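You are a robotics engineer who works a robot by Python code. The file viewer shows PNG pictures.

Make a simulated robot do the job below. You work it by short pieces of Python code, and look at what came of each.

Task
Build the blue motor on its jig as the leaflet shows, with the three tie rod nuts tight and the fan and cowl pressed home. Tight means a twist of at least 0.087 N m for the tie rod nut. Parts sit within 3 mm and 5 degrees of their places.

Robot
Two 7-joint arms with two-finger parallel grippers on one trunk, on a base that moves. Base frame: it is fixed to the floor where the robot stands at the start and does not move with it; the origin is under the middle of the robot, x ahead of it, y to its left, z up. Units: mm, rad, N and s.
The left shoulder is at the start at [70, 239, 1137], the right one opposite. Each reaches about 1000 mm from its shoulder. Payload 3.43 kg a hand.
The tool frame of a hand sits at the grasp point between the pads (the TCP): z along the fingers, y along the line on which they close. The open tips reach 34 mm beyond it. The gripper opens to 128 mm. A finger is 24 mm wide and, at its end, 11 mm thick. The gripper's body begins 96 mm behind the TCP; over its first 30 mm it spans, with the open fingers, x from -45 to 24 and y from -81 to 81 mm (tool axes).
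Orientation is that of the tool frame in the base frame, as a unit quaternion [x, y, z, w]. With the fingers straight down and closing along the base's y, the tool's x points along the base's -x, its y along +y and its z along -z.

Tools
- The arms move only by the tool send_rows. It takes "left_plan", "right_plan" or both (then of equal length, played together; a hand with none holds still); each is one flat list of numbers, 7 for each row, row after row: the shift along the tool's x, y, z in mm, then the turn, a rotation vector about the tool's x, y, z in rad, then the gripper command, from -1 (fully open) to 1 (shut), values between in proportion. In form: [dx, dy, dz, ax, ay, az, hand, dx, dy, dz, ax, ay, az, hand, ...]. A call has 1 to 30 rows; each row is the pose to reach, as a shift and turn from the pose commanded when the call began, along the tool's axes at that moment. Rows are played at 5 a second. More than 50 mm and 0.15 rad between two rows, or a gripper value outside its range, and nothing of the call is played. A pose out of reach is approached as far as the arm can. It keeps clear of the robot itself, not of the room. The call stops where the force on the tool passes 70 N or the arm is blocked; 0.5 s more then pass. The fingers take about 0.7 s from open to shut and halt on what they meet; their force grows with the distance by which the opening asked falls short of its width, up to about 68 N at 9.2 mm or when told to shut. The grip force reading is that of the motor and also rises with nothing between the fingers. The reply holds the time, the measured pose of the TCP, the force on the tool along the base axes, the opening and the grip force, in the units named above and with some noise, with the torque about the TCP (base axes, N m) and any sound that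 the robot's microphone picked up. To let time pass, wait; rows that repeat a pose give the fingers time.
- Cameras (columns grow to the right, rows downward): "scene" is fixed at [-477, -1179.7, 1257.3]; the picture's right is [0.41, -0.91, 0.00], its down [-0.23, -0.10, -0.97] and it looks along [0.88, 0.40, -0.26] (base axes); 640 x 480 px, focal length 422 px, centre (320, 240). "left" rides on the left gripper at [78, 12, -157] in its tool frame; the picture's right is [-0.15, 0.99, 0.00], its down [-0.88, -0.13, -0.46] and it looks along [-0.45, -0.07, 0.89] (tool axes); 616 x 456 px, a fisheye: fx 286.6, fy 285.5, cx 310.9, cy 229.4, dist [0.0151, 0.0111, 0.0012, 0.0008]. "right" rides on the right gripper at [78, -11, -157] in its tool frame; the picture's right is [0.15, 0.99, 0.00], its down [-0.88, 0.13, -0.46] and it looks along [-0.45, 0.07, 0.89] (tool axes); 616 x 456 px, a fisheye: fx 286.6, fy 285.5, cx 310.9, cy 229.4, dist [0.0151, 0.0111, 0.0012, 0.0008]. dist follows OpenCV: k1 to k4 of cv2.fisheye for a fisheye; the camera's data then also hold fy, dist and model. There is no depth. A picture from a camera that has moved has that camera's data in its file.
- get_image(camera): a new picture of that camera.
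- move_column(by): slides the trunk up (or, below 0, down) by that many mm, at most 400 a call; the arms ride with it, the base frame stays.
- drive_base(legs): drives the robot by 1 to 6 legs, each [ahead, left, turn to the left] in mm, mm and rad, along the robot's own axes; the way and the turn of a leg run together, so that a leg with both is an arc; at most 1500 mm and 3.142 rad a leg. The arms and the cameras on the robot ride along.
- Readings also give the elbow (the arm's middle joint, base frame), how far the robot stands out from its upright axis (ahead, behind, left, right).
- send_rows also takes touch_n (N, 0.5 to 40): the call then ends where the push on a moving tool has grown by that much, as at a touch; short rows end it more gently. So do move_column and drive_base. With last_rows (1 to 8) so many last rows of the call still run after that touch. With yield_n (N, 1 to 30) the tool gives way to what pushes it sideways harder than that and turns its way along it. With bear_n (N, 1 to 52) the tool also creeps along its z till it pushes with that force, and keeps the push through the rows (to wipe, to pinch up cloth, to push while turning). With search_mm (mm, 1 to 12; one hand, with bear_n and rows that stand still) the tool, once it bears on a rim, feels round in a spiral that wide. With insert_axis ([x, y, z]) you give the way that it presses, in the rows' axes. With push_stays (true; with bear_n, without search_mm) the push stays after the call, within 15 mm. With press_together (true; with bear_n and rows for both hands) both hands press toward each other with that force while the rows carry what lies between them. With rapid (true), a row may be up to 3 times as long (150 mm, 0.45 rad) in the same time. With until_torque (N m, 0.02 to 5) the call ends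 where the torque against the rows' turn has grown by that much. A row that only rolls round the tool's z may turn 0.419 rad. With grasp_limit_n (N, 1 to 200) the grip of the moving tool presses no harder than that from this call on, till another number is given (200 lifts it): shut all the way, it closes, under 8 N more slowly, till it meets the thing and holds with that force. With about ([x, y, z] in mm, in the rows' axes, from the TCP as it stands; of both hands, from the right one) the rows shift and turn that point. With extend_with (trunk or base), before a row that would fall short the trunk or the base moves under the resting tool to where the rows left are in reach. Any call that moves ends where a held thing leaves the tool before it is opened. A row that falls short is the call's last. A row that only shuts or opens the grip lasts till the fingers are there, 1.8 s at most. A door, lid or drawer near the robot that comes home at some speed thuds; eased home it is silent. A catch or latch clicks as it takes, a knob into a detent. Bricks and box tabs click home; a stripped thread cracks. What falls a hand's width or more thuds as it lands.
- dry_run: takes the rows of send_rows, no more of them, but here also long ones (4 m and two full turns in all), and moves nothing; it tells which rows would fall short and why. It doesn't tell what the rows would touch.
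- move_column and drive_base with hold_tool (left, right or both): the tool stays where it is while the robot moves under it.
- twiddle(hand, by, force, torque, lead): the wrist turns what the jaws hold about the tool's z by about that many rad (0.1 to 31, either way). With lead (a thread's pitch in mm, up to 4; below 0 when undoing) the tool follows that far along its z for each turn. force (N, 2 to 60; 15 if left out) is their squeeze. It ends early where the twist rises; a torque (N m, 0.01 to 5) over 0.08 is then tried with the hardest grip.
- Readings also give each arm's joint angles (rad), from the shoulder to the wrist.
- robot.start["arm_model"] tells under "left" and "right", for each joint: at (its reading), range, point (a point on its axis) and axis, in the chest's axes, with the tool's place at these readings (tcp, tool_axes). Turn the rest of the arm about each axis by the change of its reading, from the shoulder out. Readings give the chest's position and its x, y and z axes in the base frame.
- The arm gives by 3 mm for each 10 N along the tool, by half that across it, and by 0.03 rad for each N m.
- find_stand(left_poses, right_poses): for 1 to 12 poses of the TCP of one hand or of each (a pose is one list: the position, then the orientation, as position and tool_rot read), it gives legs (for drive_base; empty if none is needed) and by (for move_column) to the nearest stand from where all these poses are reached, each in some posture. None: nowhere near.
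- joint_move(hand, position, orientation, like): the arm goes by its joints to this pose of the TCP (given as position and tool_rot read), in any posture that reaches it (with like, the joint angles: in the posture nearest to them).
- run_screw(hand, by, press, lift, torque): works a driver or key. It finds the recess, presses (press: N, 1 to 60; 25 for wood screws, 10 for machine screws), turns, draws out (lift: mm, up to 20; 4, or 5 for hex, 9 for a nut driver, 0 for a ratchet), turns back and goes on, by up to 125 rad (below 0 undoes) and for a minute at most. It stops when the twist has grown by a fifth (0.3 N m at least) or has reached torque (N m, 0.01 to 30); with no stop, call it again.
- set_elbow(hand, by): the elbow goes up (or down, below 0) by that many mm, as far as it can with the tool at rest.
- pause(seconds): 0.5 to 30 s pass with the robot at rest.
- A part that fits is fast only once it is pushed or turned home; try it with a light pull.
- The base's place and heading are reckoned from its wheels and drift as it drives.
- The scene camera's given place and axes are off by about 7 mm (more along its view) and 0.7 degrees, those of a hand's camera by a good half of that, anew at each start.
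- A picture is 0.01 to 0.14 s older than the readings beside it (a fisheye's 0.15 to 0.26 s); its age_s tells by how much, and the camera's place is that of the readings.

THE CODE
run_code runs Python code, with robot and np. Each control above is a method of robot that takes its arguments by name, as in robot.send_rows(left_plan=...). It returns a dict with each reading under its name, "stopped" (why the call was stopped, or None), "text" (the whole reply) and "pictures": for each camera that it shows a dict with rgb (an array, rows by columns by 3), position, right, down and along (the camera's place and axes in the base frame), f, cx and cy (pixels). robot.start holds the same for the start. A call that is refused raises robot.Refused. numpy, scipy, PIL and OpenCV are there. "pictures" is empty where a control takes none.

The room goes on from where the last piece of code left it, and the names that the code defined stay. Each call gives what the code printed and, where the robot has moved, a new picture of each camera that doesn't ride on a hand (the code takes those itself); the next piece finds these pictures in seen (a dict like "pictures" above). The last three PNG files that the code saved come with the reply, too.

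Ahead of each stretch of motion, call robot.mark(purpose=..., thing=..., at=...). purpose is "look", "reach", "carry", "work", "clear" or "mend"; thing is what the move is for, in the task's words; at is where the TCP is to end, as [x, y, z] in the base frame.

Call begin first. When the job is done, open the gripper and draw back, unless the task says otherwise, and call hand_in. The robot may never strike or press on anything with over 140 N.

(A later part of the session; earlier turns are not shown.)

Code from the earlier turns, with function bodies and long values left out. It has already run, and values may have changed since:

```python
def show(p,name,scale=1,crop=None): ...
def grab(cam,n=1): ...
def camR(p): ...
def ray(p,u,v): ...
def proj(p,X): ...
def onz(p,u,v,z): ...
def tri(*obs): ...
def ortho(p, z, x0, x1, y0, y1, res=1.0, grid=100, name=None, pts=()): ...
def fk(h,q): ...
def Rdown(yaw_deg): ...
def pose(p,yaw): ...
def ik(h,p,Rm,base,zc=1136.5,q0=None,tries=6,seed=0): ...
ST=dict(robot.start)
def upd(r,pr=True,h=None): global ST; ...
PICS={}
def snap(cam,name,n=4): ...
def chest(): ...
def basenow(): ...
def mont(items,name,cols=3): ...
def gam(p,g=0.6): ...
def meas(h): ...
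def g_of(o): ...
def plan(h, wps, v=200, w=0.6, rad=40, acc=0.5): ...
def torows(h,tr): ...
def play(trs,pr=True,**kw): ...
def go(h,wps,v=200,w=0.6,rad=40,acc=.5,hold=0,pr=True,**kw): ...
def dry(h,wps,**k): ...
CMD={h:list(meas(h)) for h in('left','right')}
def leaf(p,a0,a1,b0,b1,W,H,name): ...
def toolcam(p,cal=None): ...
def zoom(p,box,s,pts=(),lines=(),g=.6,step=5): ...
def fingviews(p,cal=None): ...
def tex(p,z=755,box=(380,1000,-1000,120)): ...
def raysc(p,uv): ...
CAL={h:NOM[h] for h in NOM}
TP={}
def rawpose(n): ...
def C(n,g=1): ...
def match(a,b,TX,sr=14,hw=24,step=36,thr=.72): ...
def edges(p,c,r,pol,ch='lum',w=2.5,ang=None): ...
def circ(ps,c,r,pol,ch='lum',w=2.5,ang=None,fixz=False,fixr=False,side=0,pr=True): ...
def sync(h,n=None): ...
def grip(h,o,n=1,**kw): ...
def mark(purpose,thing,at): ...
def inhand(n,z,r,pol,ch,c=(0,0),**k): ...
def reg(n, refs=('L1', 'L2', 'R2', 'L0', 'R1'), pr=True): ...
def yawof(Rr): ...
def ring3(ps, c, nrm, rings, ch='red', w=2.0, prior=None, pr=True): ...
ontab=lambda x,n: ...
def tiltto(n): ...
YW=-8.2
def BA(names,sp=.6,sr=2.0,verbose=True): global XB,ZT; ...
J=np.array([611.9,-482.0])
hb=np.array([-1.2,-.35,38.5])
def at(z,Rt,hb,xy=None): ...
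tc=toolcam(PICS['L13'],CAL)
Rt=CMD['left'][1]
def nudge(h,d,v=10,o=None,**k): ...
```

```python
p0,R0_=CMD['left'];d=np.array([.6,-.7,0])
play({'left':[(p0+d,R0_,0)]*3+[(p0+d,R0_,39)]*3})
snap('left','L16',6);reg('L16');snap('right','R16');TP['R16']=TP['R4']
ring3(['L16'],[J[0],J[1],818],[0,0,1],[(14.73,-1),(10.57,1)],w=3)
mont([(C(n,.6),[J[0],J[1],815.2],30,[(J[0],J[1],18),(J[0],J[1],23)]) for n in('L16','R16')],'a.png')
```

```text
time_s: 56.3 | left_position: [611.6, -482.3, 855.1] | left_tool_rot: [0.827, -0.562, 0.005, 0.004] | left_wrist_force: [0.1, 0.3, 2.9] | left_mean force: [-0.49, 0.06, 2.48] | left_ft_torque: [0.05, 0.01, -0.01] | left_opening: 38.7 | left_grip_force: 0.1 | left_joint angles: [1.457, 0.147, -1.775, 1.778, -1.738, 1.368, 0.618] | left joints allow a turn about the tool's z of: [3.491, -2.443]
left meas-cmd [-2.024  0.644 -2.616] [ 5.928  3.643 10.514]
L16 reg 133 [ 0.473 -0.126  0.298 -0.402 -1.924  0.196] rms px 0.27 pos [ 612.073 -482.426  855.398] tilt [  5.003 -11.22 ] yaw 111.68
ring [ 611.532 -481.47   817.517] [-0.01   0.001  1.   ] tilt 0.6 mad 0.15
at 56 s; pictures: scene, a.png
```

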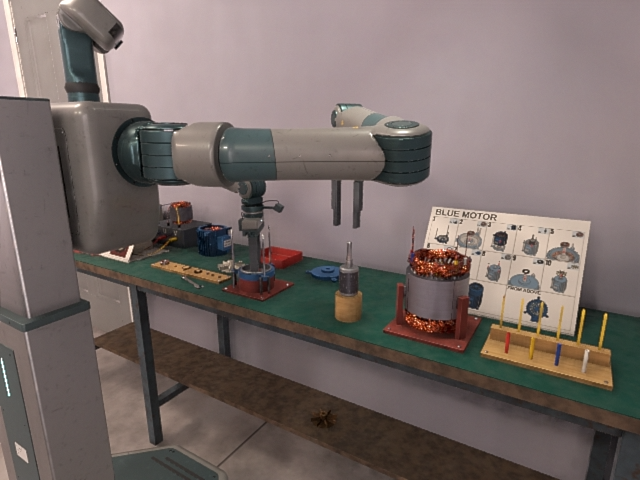

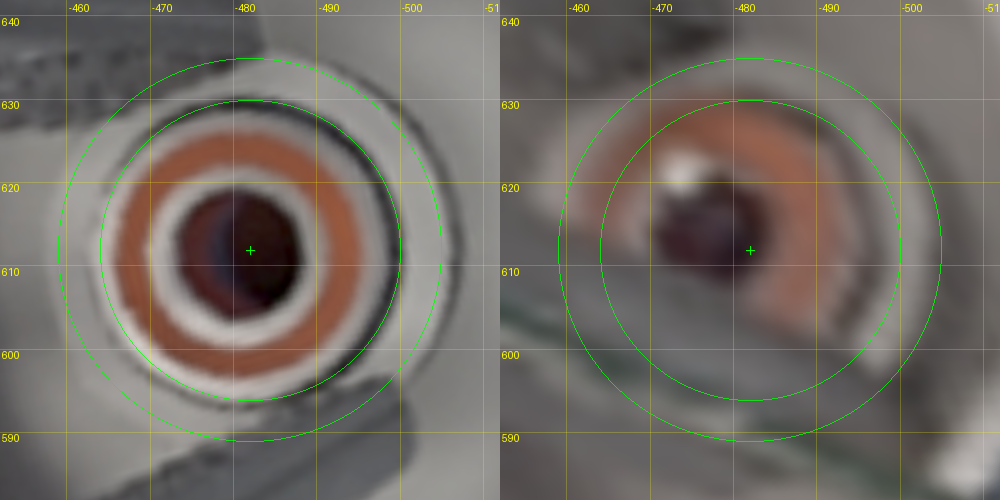

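```python
TIP=39.5
reg('R16');circ(['L16','R16'],[J[0],J[1],819],14.7,-1,'red')
HZ=circ(['L1','L2','L7','R1','R4'],[886,-107,865],50,1,'lum',side=-1,w=3)
circ(['L1','L2','L7','R1','R4'],[886,-107,865],50,1,'lum',w=3)
mont([(C(n,.5),[886,-107,865],90,[(886,-107,50),(886,-107,59)]) for n in('L0','L1','L7','R1','R4')],'a.png')
```

```text
R16 reg 361 [ 0.006  0.616 -0.951 -0.882  0.141 -0.263] rms px 0.19 pos [ 527.106 -815.984 1048.949] tilt [-3.764  2.66 ] yaw -8.02
circle [ 612.072 -483.136  821.474   14.457] mad 0.25 158
circle [ 888.662 -106.459  866.476   48.763] mad 0.28 211
circle [ 891.203 -103.559  864.997   49.406] mad 0.57 425
at 56 s; pictures: a.png
```

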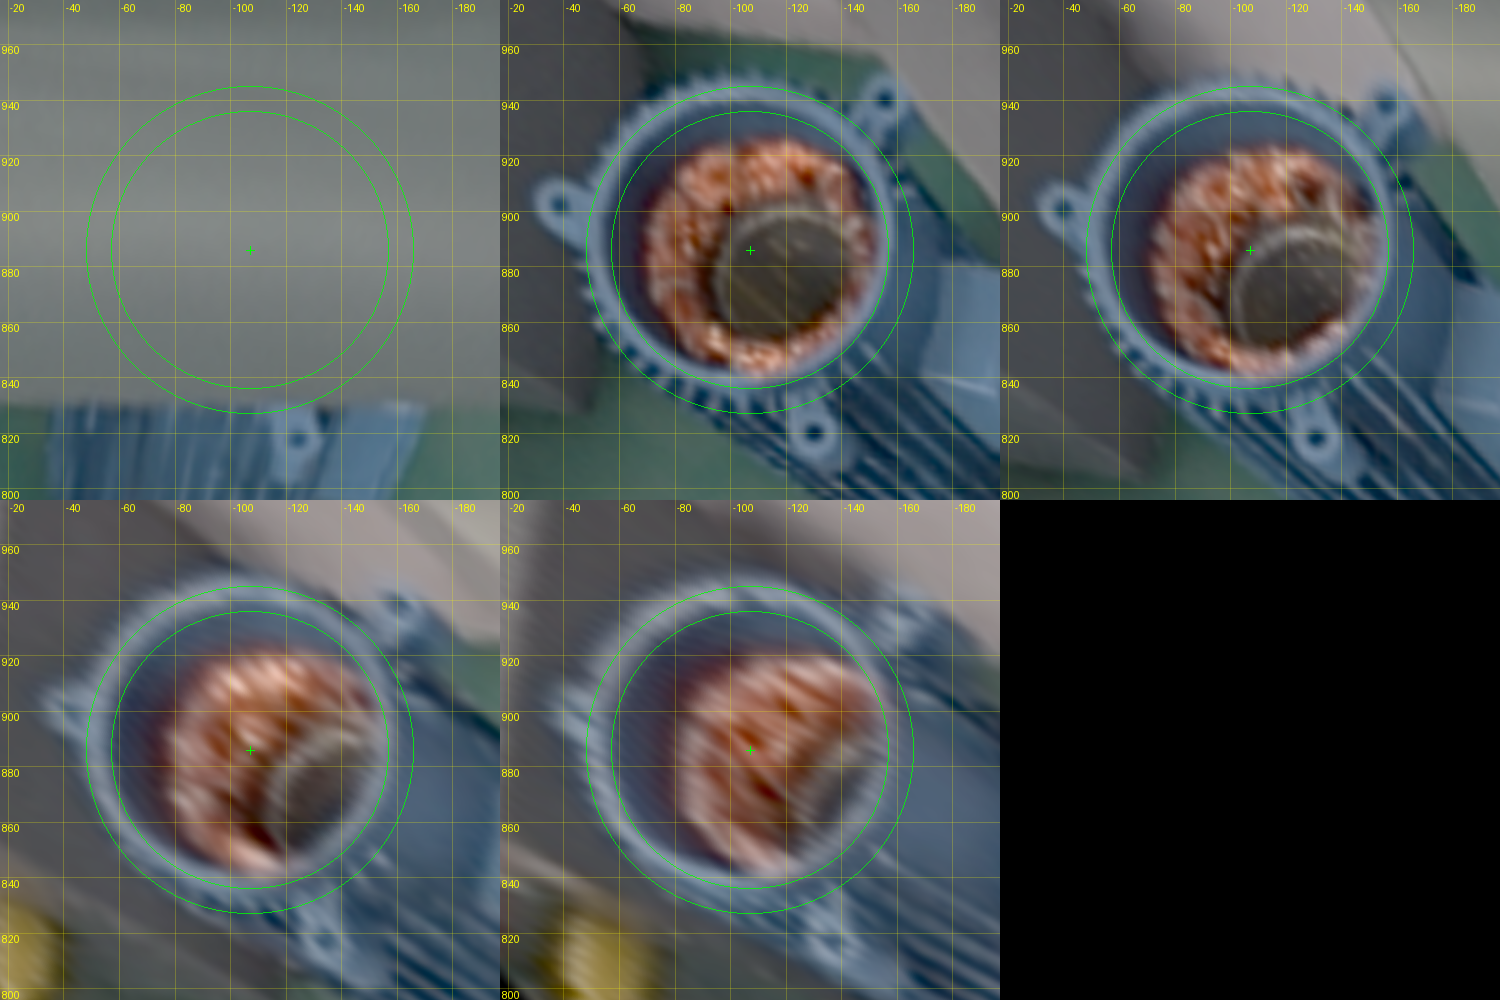

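```python
sync('left','L16')
wp=[([J[0],J[1],900],Rdown(YW+120),50),([J[0],J[1],1040],None,80),([885,-112,1010],Rdown(78.3),128),([890.5,-104,925],None,128)]
dry('left',wp,rad=[5,40,50])
mark('reach','stator housing',[891,-103.5,856])
go('left',wp,rad=[5,40,50])
snap('left','L17',6);reg('L17');snap('right','R17',6);reg('R17')
show(gam(PICS['L17']),'a.png',2)
mont([(C('L17',.5),[890.5,-104,865],90,[(890.5,-104,49),(890.5,-104,60)]),(C('R17',.6),[J[0],J[1],819],30,[(J[0],J[1],14.7),(J[0],J[1],10.5)])],'b.png')
circ(['L16','R17'],[J[0],J[1],819],14.7,-1,'red')
```

```text
20 every row is in reach
time_s: 60.9 | left_position: [890.4, -101.1, 921.8] | left_tool_rot: [-0.634, 0.773, 0.0, -0.002] | left_wrist_force: [-0.5, -1.1, -0.1] | left_ft_torque: [0.0, 0.0, 0.03] | left_opening: 128.2 | left_grip_force: 0.1 | left_joint angles: [1.511, 0.719, -1.62, 1.255, -1.583, 1.47, -1.082] | left joints allow a turn about the tool's z of: [1.92, -4.014]
left meas-cmd [-0.1  2.9 -3.2] [-2.526  3.103  7.259]
L17 reg 120 [ 0.012 -1.751  0.899 -1.77   1.75  -0.284] rms px 0.32 pos [ 890.412 -102.851  922.699] tilt [-4.347 -3.762] yaw 78.70
R17 reg 501 [-1.117  0.258 -0.449  1.34   1.331  0.483] rms px 0.18 pos [ 527.683 -815.542 1049.051] tilt [-4.664  2.705] yaw -8.00
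circle [ 611.881 -482.524  820.351   14.736] mad 0.39 182
at 61 s; pictures: scene, a.png, b.png
```

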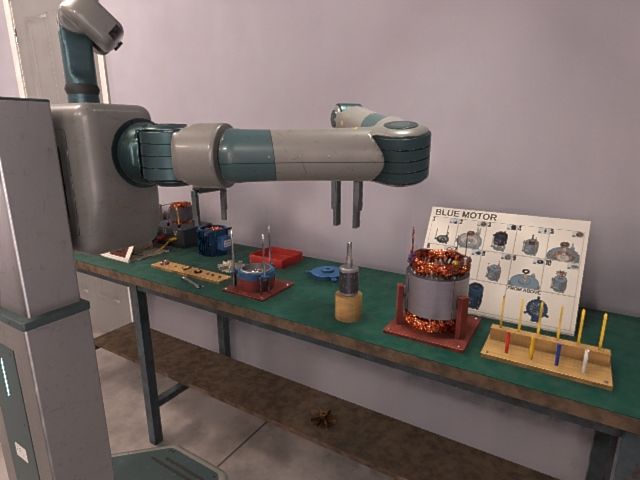

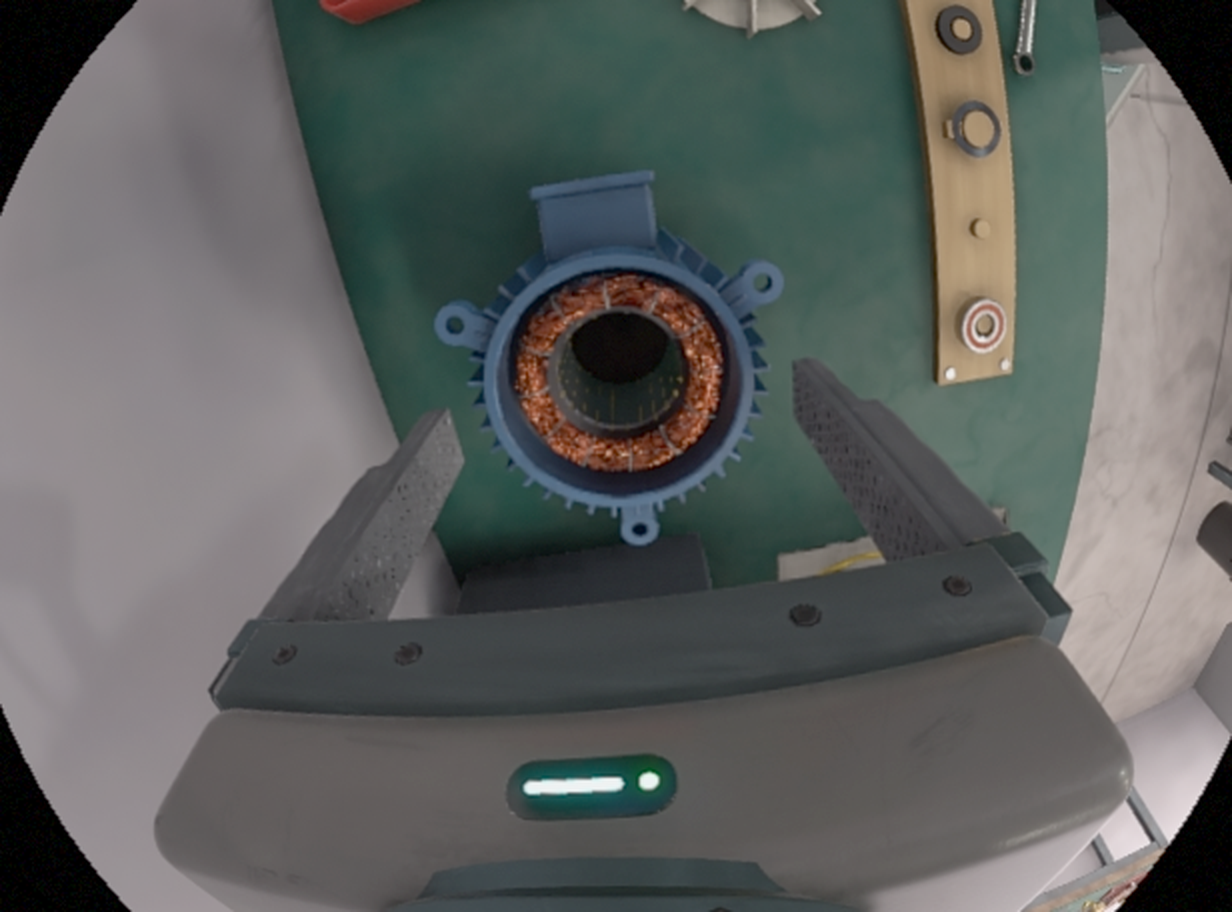

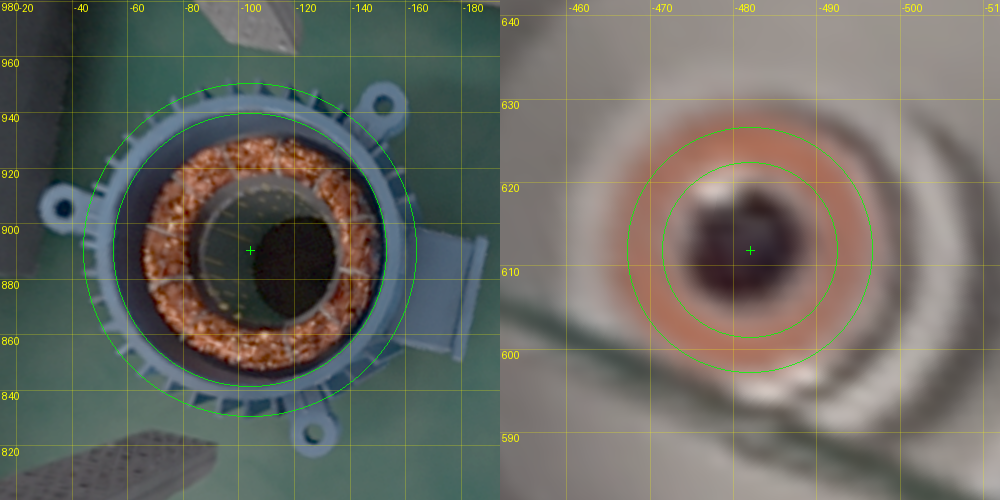

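```python
HL=[circ(['L17','L1','L7','L2'],c,3.7,1,'blue' if i else 'lum',w=2) for i,c in enumerate([[905,-36,862],[943,-152,862],[823,-127,862]])]
HL2=[circ(['L17'],np.r_[c[:2],862],3.7,1,'blue',w=2,fixz=True) for c in HL]
def trifit(P):
    P=np.array(P)[:,:2];c=P.mean(0);d=P-c;a=np.degrees(np.arctan2(d[:,1],d[:,0]));return c,np.linalg.norm(d,axis=1),a,a[0]+np.mean((a-a[0]+60)%120-60)
print(trifit(HL));print(trifit(HL2))
circ(['L17','L1','L7','L2'],[891,-103.5,865],49.4,1,'lum');circ(['L17'],[891,-103.5,865],49.4,1,'lum',fixz=True)
mont([(C('L17',.5),np.r_[c[:2],862],14,[(c[0],c[1],3.6)]) for c in HL2]+[(C('L17',.5),[891+s*56,-103.5-s*12,862],20,[(891,-103.5,61),(891,-103.5,64)]) for s in(1,-1)],'a.png')
RODS=[J+72.3*np.array([np.cos(a),np.sin(a)]) for a in np.radians([YW,YW+120,YW-120])]
def rodview(n,xy,z0=925,z1=955,s=8,hw=30):
    p=C(n);c=proj(p,[*xy,945]).astype(int);d=np.array(xy)-p['position'][:2];d=np.array([-d[1],d[0]])/np.linalg.norm(d)*2.5
    return zoom(p,(c[0]-hw,c[1]-hw,c[0]+hw,c[1]+hw),s,lines=[proj(p,[[*(xy+k*d),z] for z in np.linspace(830,951,12)]) for k in(-1,1)]+[proj(p,[[xy[0]+2.5*np.cos(t),xy[1]+2.5*np.sin(t),951] for t in np.linspace(0,6.3,20)])],step=10)
mont([rodview('L11',RODS[0]),rodview('L11',RODS[2]),rodview('L8',RODS[1]),rodview('L1',RODS[0],s=16,hw=15),rodview('L7',RODS[2],s=16,hw=15),rodview('L7',RODS[1],s=16,hw=15)]+[rodview('R17',RODS[i],s=16,hw=15) for i in(0,2,1)],'b.png')
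```

```text
circle [906.345 -33.286 859.726   3.261] mad 0.27 362
circle [ 943.286 -152.264  861.761    2.613] mad 0.82 325
circle [ 823.259 -125.377  859.02     2.615] mad 0.55 362
circle [906.013 -35.013 862.      2.939] mad 0.08 92
circle [ 943.688 -151.443  862.       3.655] mad 0.15 92
circle [ 824.126 -125.925  862.       3.588] mad 0.15 92
(array([ 890.964, -103.642]), array([72.018, 71.427, 71.108]), array([  77.668,  -42.9  , -162.202]), np.float64(77.52175746983966))
(array([ 891.276, -104.127]), array([70.668, 70.611, 70.599]), array([  77.963,  -42.075, -162.016]), np.float64(77.95752479380138))
circle [ 891.366 -103.298  864.716   49.618] mad 0.34 344
circle [ 891.15  -103.153  865.      49.685] mad 0.17 92
at 61 s; pictures: a.png, b.png
```

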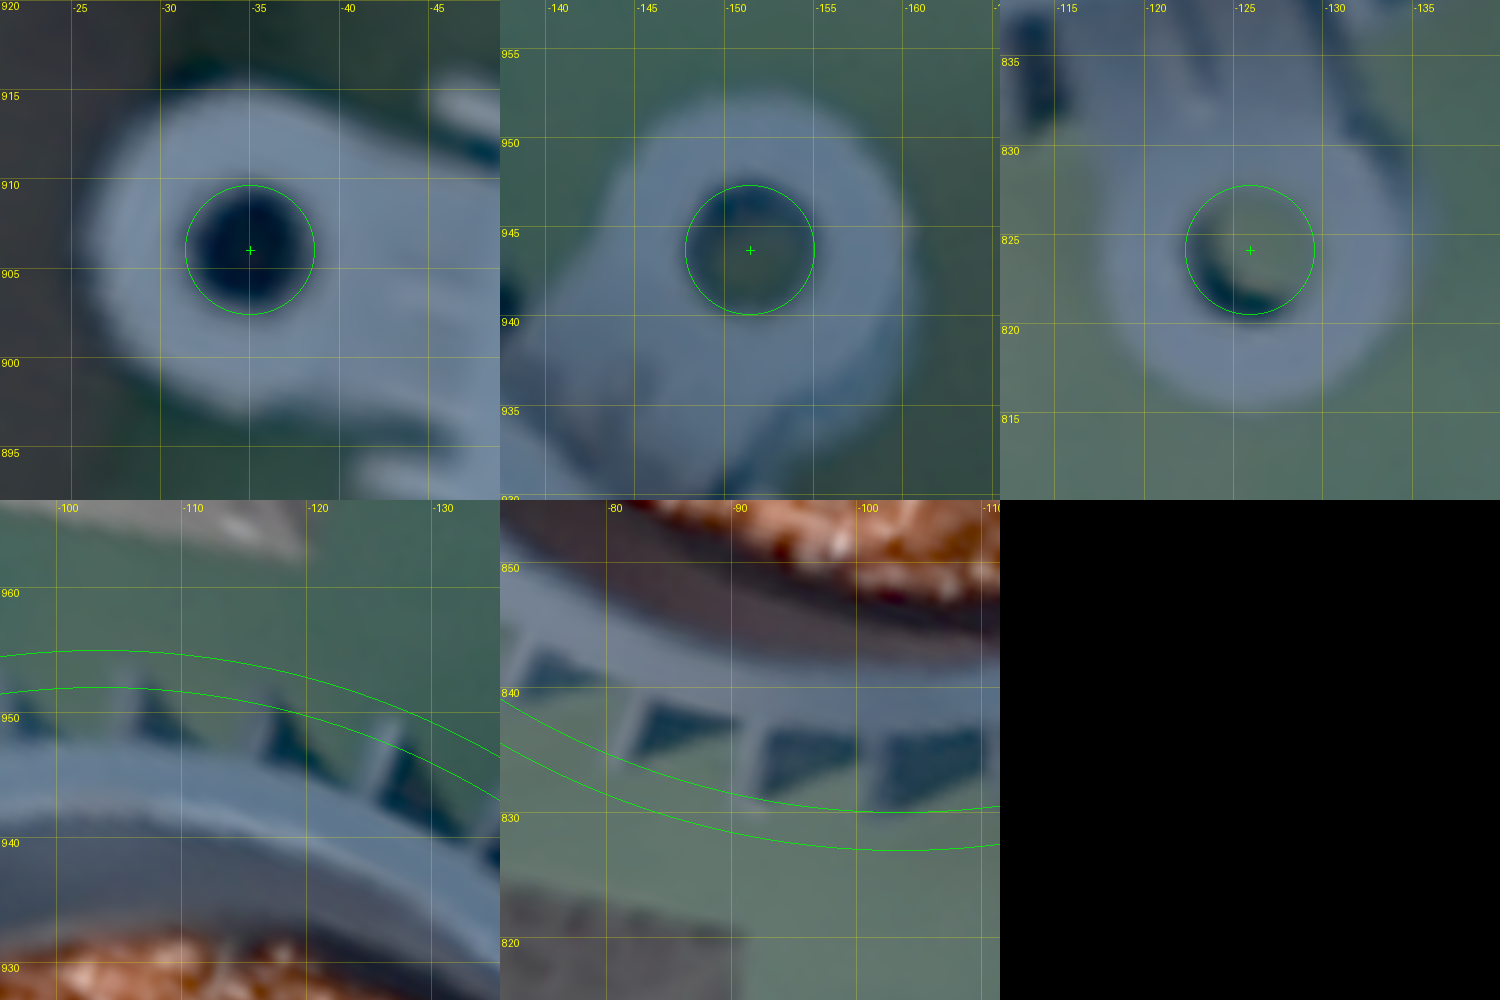

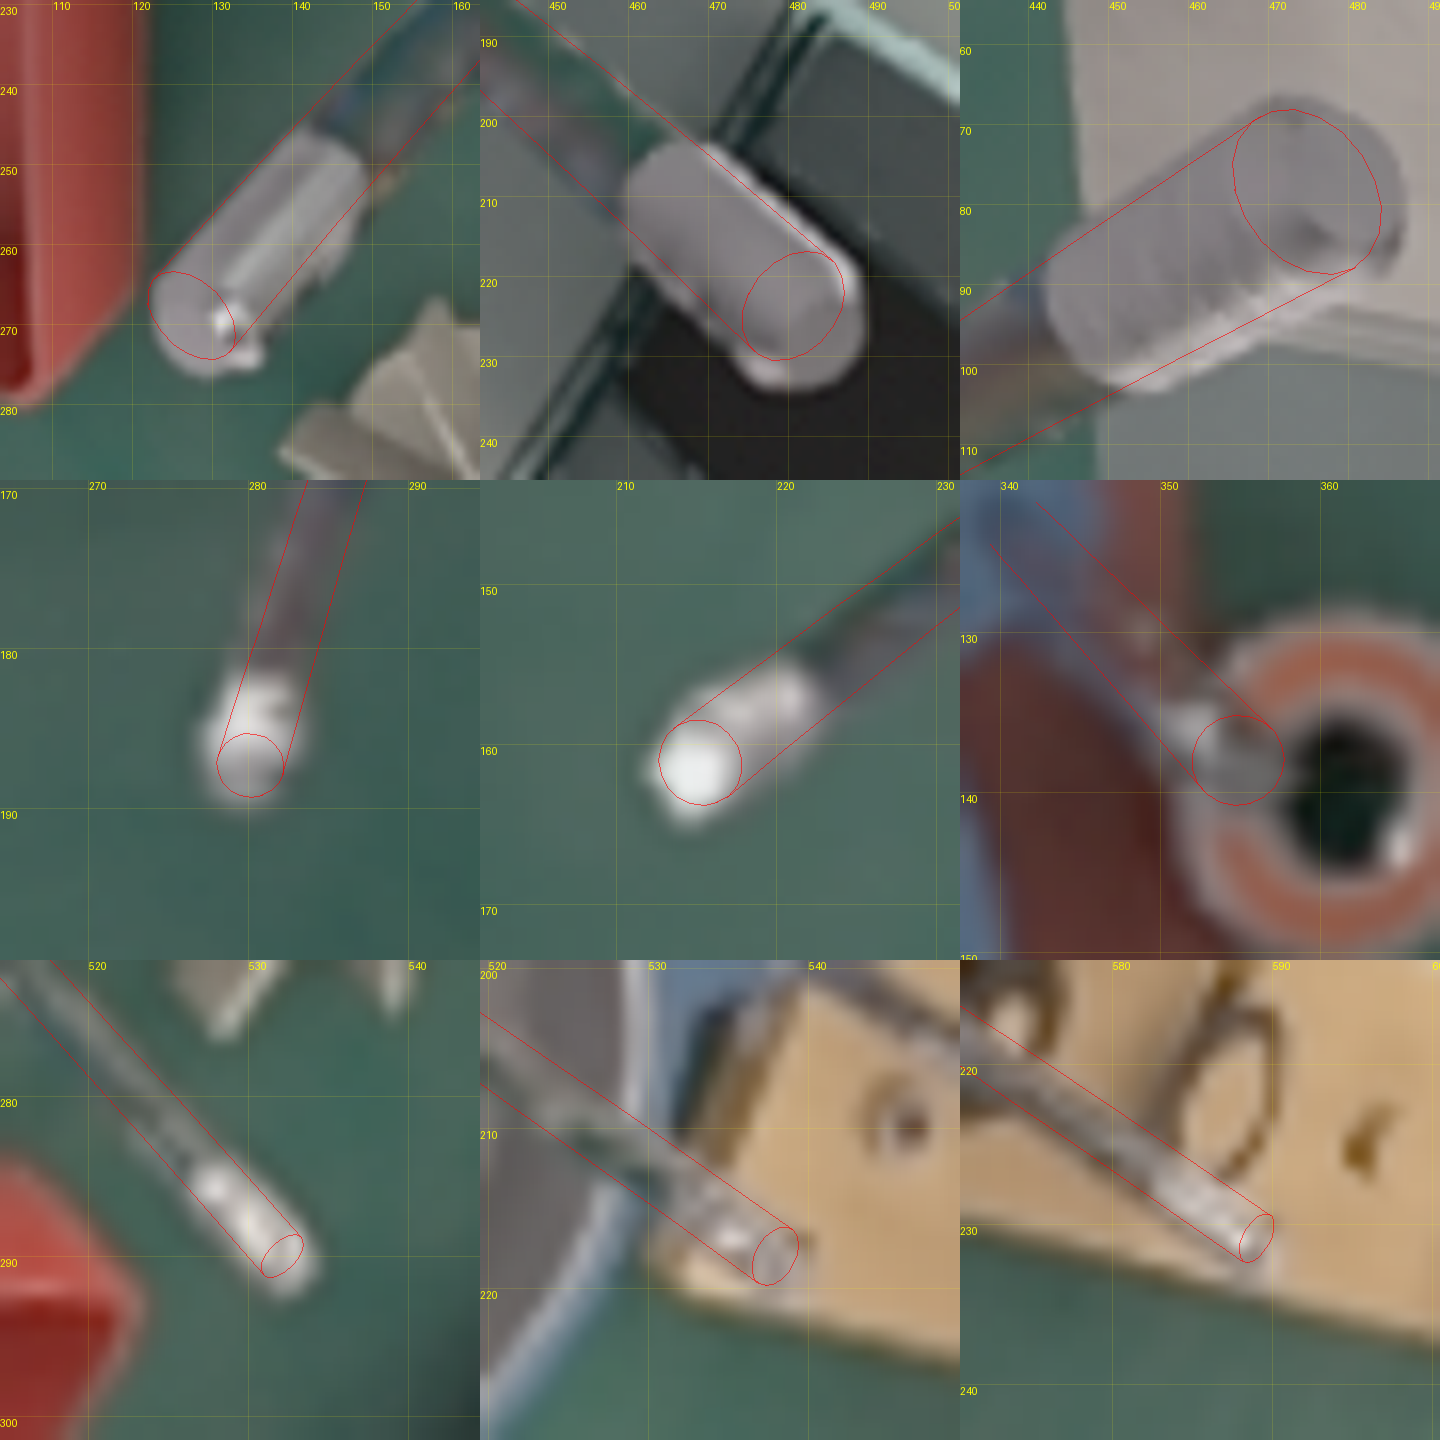

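```python
H=np.array([891.3,-103.2]);sync('left','L17')
r=go('left',[([*H,908],Rdown(77.96),128),([*H,853],None,128)],v=40,rad=5,acc=.3,touch_n=6)
snap('left','L18',6);reg('L18')
mont([(C('L18',.5),[*H,860],90,[(*H,62.5)])],'a.png')
```

```text
time_s: 64.2 | left_position: [891.0, -100.8, 853.5] | left_tool_rot: [-0.628, 0.778, 0.0, 0.002] | left_wrist_force: [0.8, 0.2, 0.8] | left_ft_torque: [-0.01, 0.02, -0.01] | left_opening: 128.2 | left_grip_force: 0.0 | left_joint angles: [1.415, 0.696, -1.635, 1.211, -1.63, 1.37, -1.108] | left joints allow a turn about the tool's z of: [1.745, -4.014]
left meas-cmd [-0.3  2.4  0.5] [ 2.517 -3.11  -2.43 ]
L18 reg 89 [-0.337 -2.257  0.732 -1.405  1.923  1.378] rms px 0.36 pos [ 890.663 -103.057  854.232] tilt [0.473 1.232] yaw 77.86
at 64 s; pictures: scene, a.png
```

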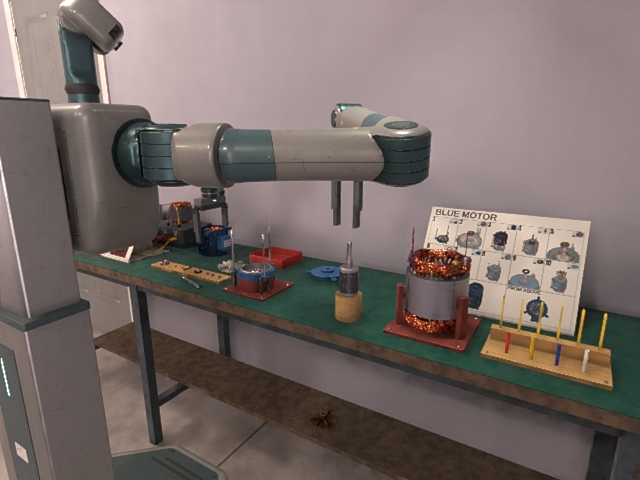

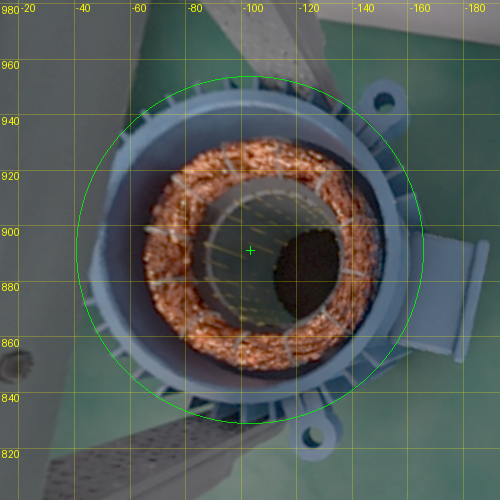

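```python
grip('left',0,grasp_limit_n=200);snap('left','L19',4)
mark('carry','stator housing',[*J,921])
nudge('left',[0,0,40],v=70);snap('left','L20',4)
def hlugs(n,z=-5.1):
    tc=toolcam(PICS[n],CAL);o=[circ([tc],[35.7,s*62,z],3.6,1,'blue',w=2.2,fixz=True,pr=False) for s in(1,-1)];rim=circ([tc],[0,0,z-5.5],49.6,1,'lum',fixz=True,ang=np.arange(-90,91,2),pr=False)
    print(n,o[0],o[1],'dist',np.linalg.norm(o[0][:2]-o[1][:2]),'rim',rim);return o,rim
for n in('L18','L19','L20'):hlugs(n)
show(gam(PICS['L20']),'a.png',2)
```

```text
time_s: 65.3 | left_position: [891.1, -102.0, 853.5] | left_tool_rot: [-0.625, 0.78, 0.0, 0.001] | left_wrist_force: [8.0, -1.2, 0.1] | left_mean force: [1.13, -0.5, 0.8] | left_ft_torque: [0.43, 0.53, -0.01] | left_opening: 126.2 | left_grip_force: 68.0 | left_joint angles: [1.415, 0.693, -1.635, 1.208, -1.63, 1.37, -1.115] | left joints allow a turn about the tool's z of: [1.745, -4.014]
left meas-cmd [-0.2  1.2  0.5] [ 1.259 -1.555 -9.614]
time_s: 66.7 | left_position: [892.7, -102.0, 890.0] | left_tool_rot: [-0.627, 0.779, 0.004, 0.001] | left_wrist_force: [-0.5, -0.3, -28.1] | left_ft_torque: [0.11, -0.03, -0.03] | left_opening: 125.9 | left_grip_force: 68.0 | left_joint angles: [1.475, 0.71, -1.639, 1.248, -1.606, 1.422, -1.093] | left joints allow a turn about the tool's z of: [1.745, -4.014]
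left meas-cmd [ 1.4  1.2 -3. ] [ 7.477  3.478 -5.242]
L18 [35.975 60.594 -5.1    3.908] [ 35.817 -63.012  -5.1     3.82 ] dist 123.60649475355135 rim [  0.192  -0.887 -10.6    49.451]
L19 [35.66  62.306 -5.1    3.978] [ 35.237 -63.124  -5.1     3.992] dist 125.43052751963978 rim [ -0.429  -0.204 -10.6    50.001]
L20 [35.59  62.335 -5.1    4.053] [ 35.188 -63.098  -5.1     3.859] dist 125.434151638894 rim [ -0.503  -0.207 -10.6    50.007]
at 67 s; pictures: scene, a.png
```

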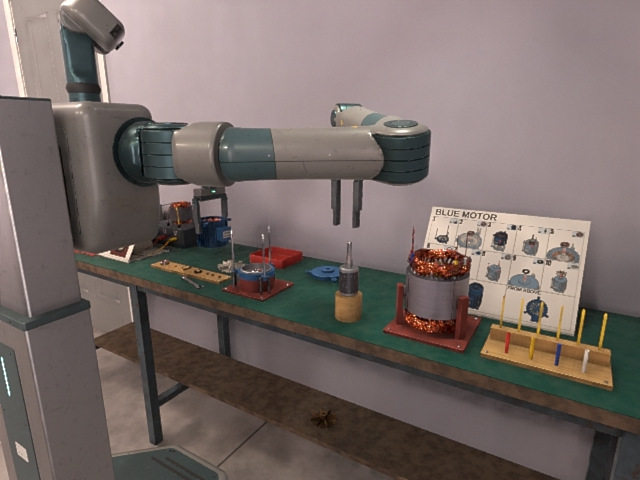

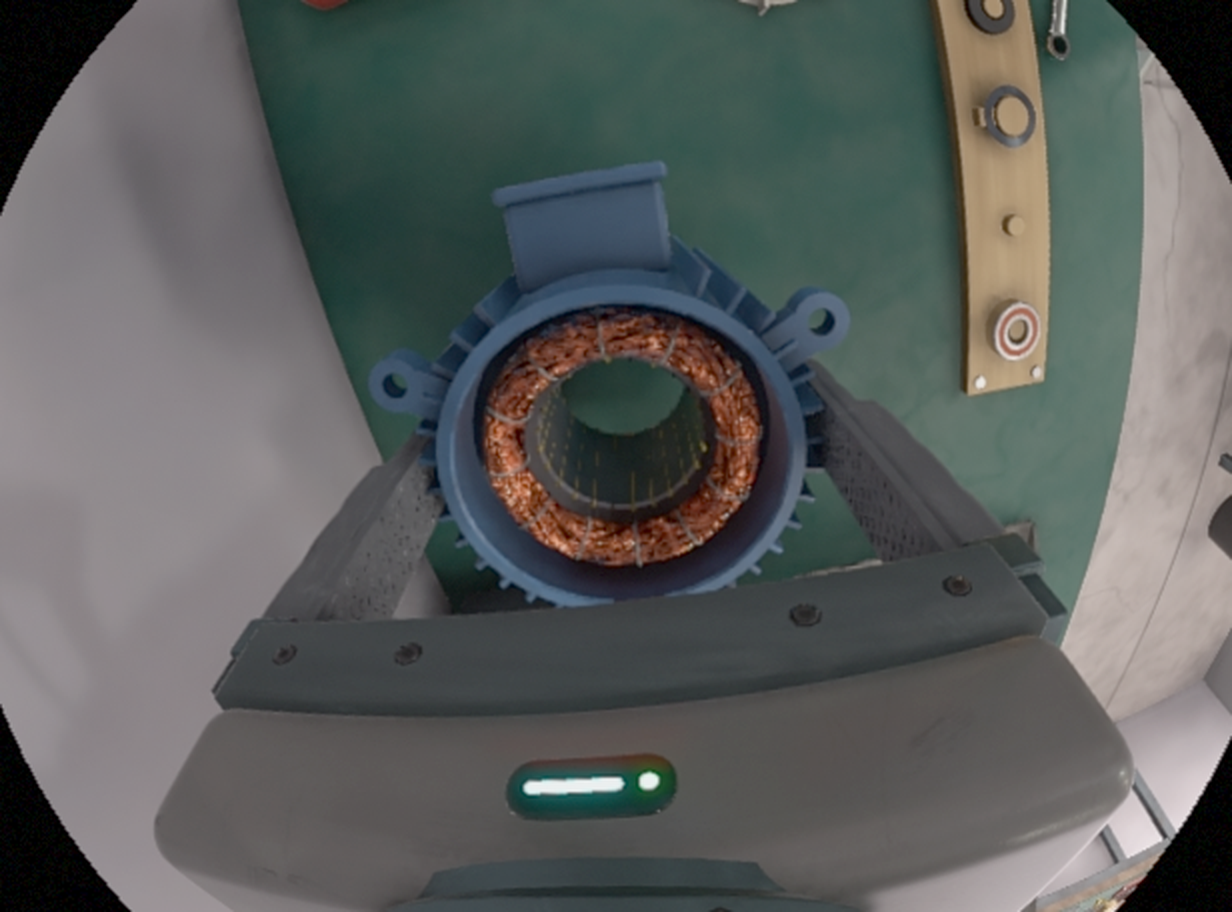

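```python
reg('L19');reg('L20')
mont([(gam(toolcam(PICS[n],CAL)),[35.7,s*62,-5.1],14,[(35.7,s*62,3.6)]) for s in(1,-1) for n in('L18','L19','L20')],'a.png')
for n in('L18','L19','L20'):
    tc=toolcam(PICS[n],CAL);ring3([tc],[0,0,-10.6],[0,0,1],[(49.6,1)],ch='lum')
mont([(gam(toolcam(PICS[n],CAL)),[10,0,-10.6],90,[(0,0,49.6)]) for n in('L18','L19','L20')],'b.png')
```

```text
L19 reg 88 [ 0.438 -1.758 -0.329 -0.971 -0.593  2.08 ] rms px 0.35 pos [ 891.538 -103.758  853.171] tilt [2.723 1.012] yaw 77.52
L20 reg 111 [-0.497 -0.945  0.053 -0.594  0.846  0.89 ] rms px 0.34 pos [ 892.203 -102.945  890.053] tilt [-3.307  6.324] yaw 77.71
ring [  0.385  -0.572 -11.746] [0.022 0.017 1.   ] tilt 1.6 mad 0.11
ring [  0.643   0.24  -13.711] [0.019 0.021 1.   ] tilt 1.6 mad 0.11
ring [  0.633   0.338 -13.729] [0.017 0.018 1.   ] tilt 1.4 mad 0.12
at 67 s; pictures: a.png, b.png
```

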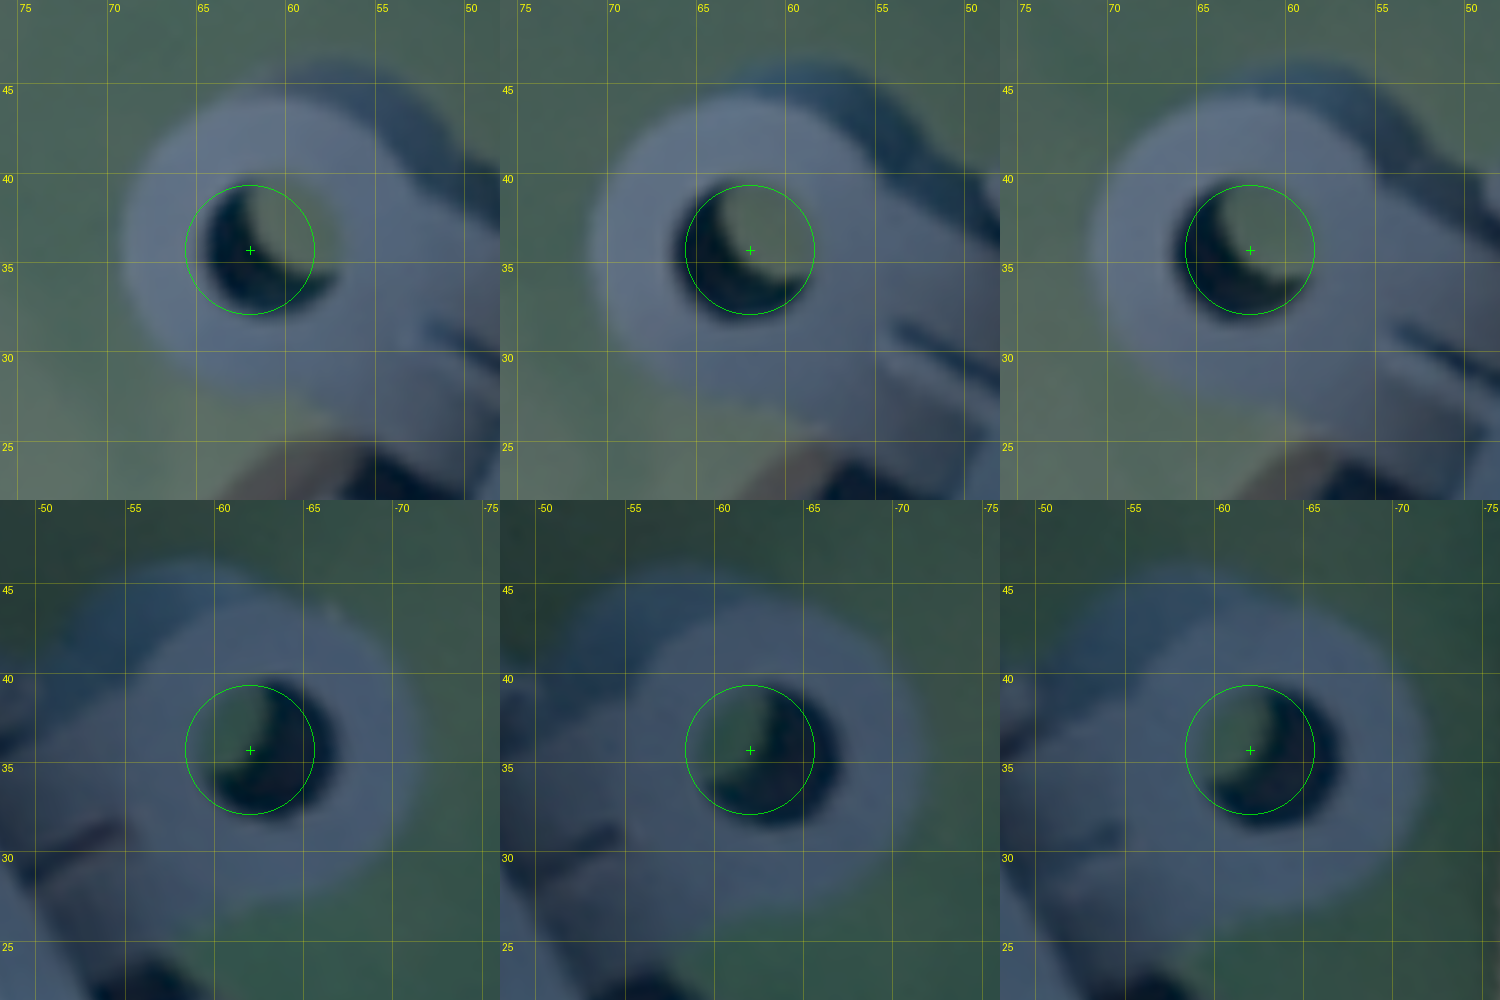

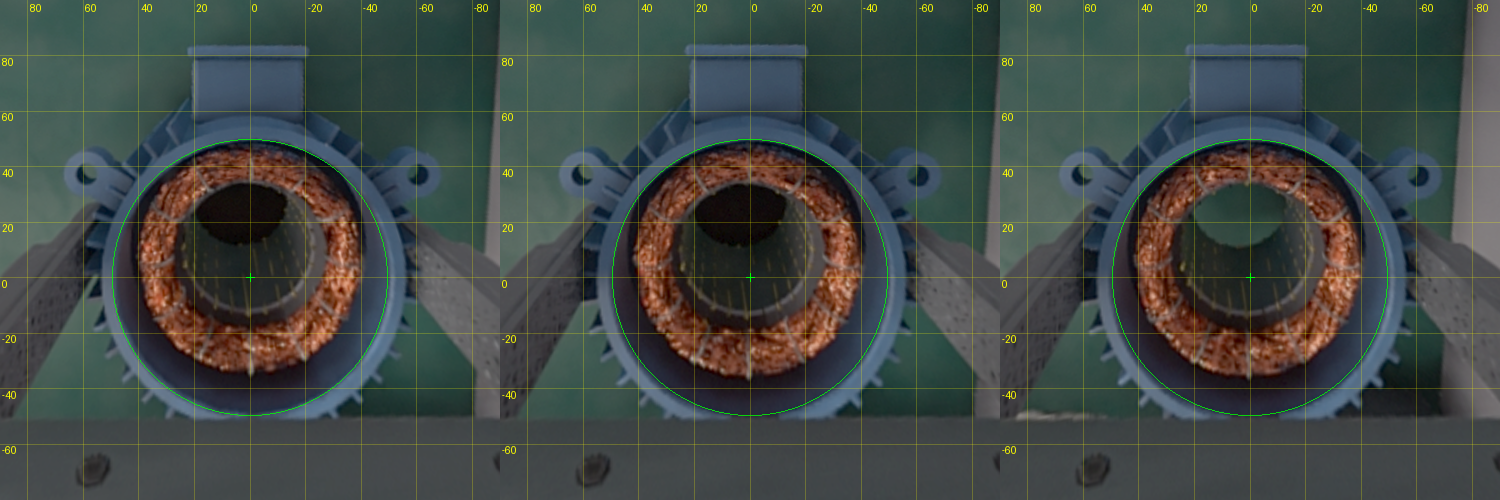

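```python
def look(h,name,n=6,wait=.5,pr=True):
    if wait: upd(robot.pause(seconds=wait),False)
    snap(h,name,n);reg(name,pr=pr)
    if pr: print('  F',ST.get(h+'_mean force'),ST[h+'_wrist_force'],'T',ST[h+'_ft_torque'],'open',ST[h+'_opening'])
RR_=71.7;RODS=[J+RR_*np.array([np.cos(a),np.sin(a)]) for a in np.radians([YW,YW+120,YW-120])]
wp=[([850,-160,1050],Rdown(65)),([690,-378,1085],Rdown(10)),([*J,1068],Rdown(YW))]
dry('left',wp,v=140,w=.5,rad=60,acc=.8)
go('left',wp,v=140,w=.5,rad=60,acc=.8)
look('left','L21');hlugs('L21')
show(gam(PICS['L21']),'a.png',2)
```

```text
25 every row is in reach
time_s: 73.3 | left_position: [609.0, -478.2, 1068.3] | left_tool_rot: [0.072, 0.997, 0.001, 0.001] | left_wrist_force: [0.8, 0.1, -29.0] | left_ft_torque: [-0.01, -0.14, -0.02] | left_opening: 125.9 | left_grip_force: 67.6 | left_joint angles: [1.703, 0.162, -1.48, 1.822, -1.426, 1.648, -1.466] | left joints allow a turn about the tool's z of: [1.396, -5.236]
left meas-cmd [-2.9  3.8  0.3] [ 1.853 -2.139 -1.066]
L21 reg 539 [ 0.358  0.439 -0.09  -0.147 -0.411  0.261] rms px 0.16 pos [ 609.258 -477.761 1068.41 ] tilt [4.02  2.004] yaw -8.29
  F [0.12, -0.42, -28.73] [0.4, -0.2, -28.2] T [-0.02, -0.13, -0.04] open 125.9
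L21 [35.742 62.4   -5.1    4.009] [ 35.191 -63.21   -5.1     4.028] dist 125.61112083748407 rim [ -0.717  -0.177 -10.6    50.269]
at 74 s; pictures: scene, a.png
```

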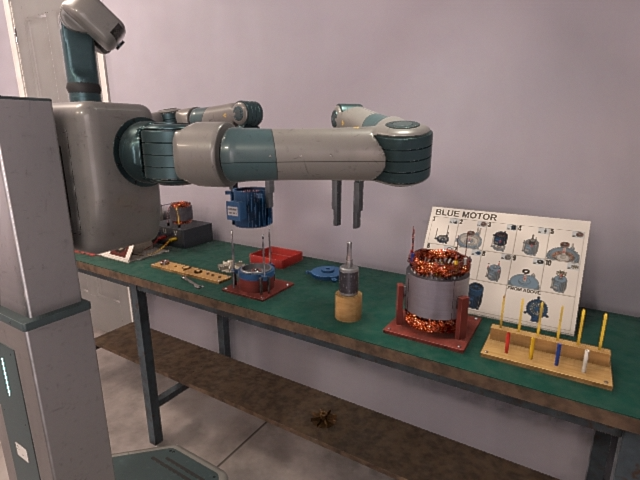

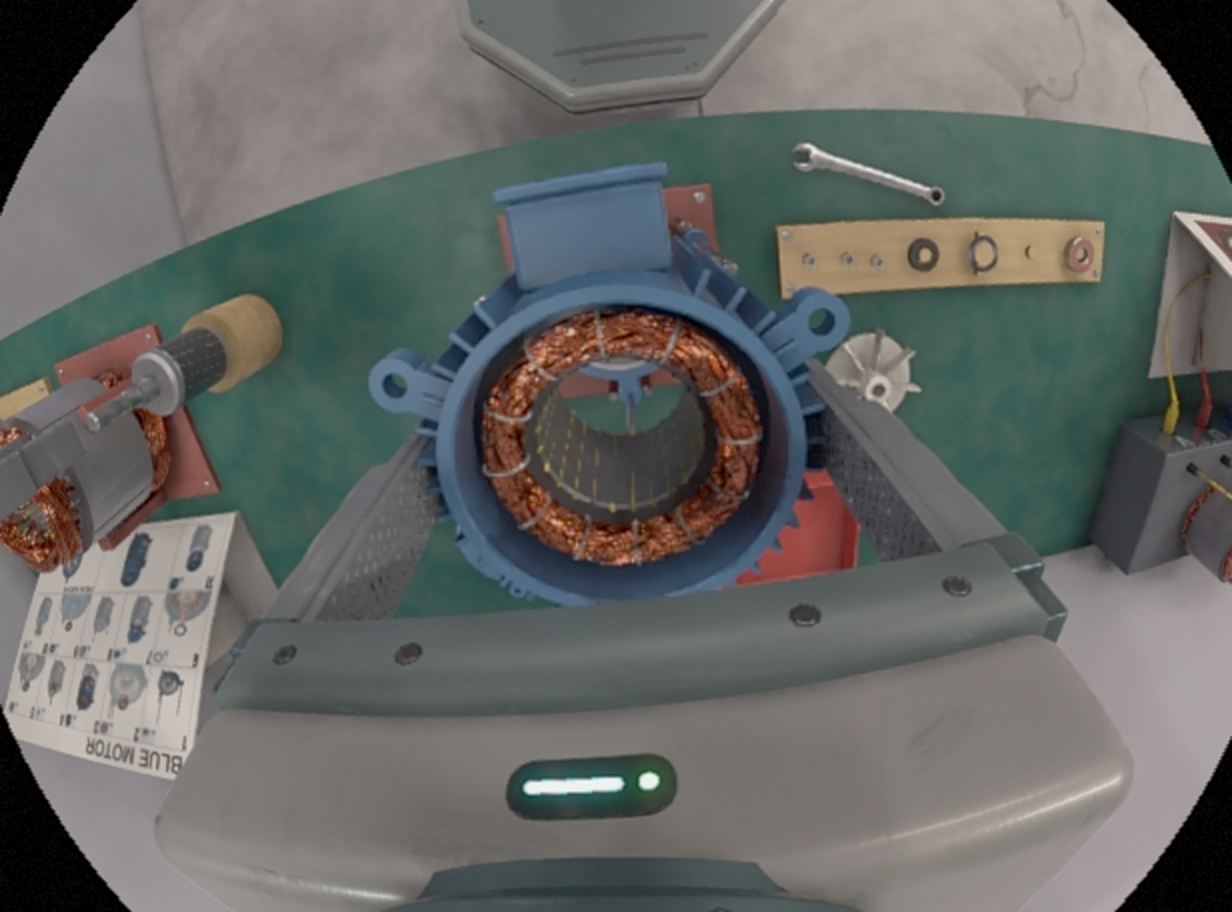

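```python
sync('left','L21')
go('left',[([*J,1060],Rdown(YW-.2)),([*J,960.5],None)],v=60,rad=4,acc=.7)
look('left','L22');o,rim=hlugs('L22')
def lugview(n,zl):
    p=C(n,.5);t,Rt=TP[n];out=[]
    for i,k in((1,0),(2,1)):
        hz=t+Rt.apply(CAL['left'][0]+(o[k][:3]-CAL['left'][0])*124.2/np.linalg.norm(o[0][:2]-o[1][:2]));print('hole',hz,'rod',RODS[i],'d',RODS[i]-hz[:2])
        out.append((p,[*RODS[i],952],14,[(*RODS[i],3),(hz[0],hz[1],3.9)]))
    return out
mont(lugview('L22',0),'a.png');snap('right','R22');show(PICS['R22'],'b.png',6,(450,150,616,330))
```

```text
time_s: 77.4 | left_position: [612.3, -484.0, 961.5] | left_tool_rot: [0.072, 0.997, 0.0, -0.001] | left_wrist_force: [0.3, -1.3, -28.3] | left_ft_torque: [-0.05, -0.13, 0.0] | left_opening: 125.9 | left_grip_force: 67.8 | left_joint angles: [1.555, 0.155, -1.602, 1.827, -1.6, 1.539, -1.464] | left joints allow a turn about the tool's z of: [1.396, -4.538]
left meas-cmd [ 0.4 -2.   1. ] [0.147 1.995 2.425]
L22 reg 507 [-1.069  0.902 -0.615 -1.614  0.38  -0.222] rms px 0.19 pos [ 611.031 -482.998  960.485] tilt [-2.85   0.152] yaw -8.29
  F [-0.02, 0.09, -28.24] [-1.1, 0.7, -28.4] T [0.01, -0.14, -0.01] open 125.9
L22 [35.56  62.503 -5.1    3.973] [ 35.327 -63.194  -5.1     4.025] dist 125.69781826846209 rim [ -0.402  -0.296 -10.6    50.001]
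hole [ 584.272 -416.544  967.498] rod [ 585.273 -415.428] d [1.001 1.117]
hole [ 566.601 -539.481  967.53 ] rod [ 567.56  -538.346] d [0.959 1.135]
at 78 s; pictures: scene, a.png, b.png
```

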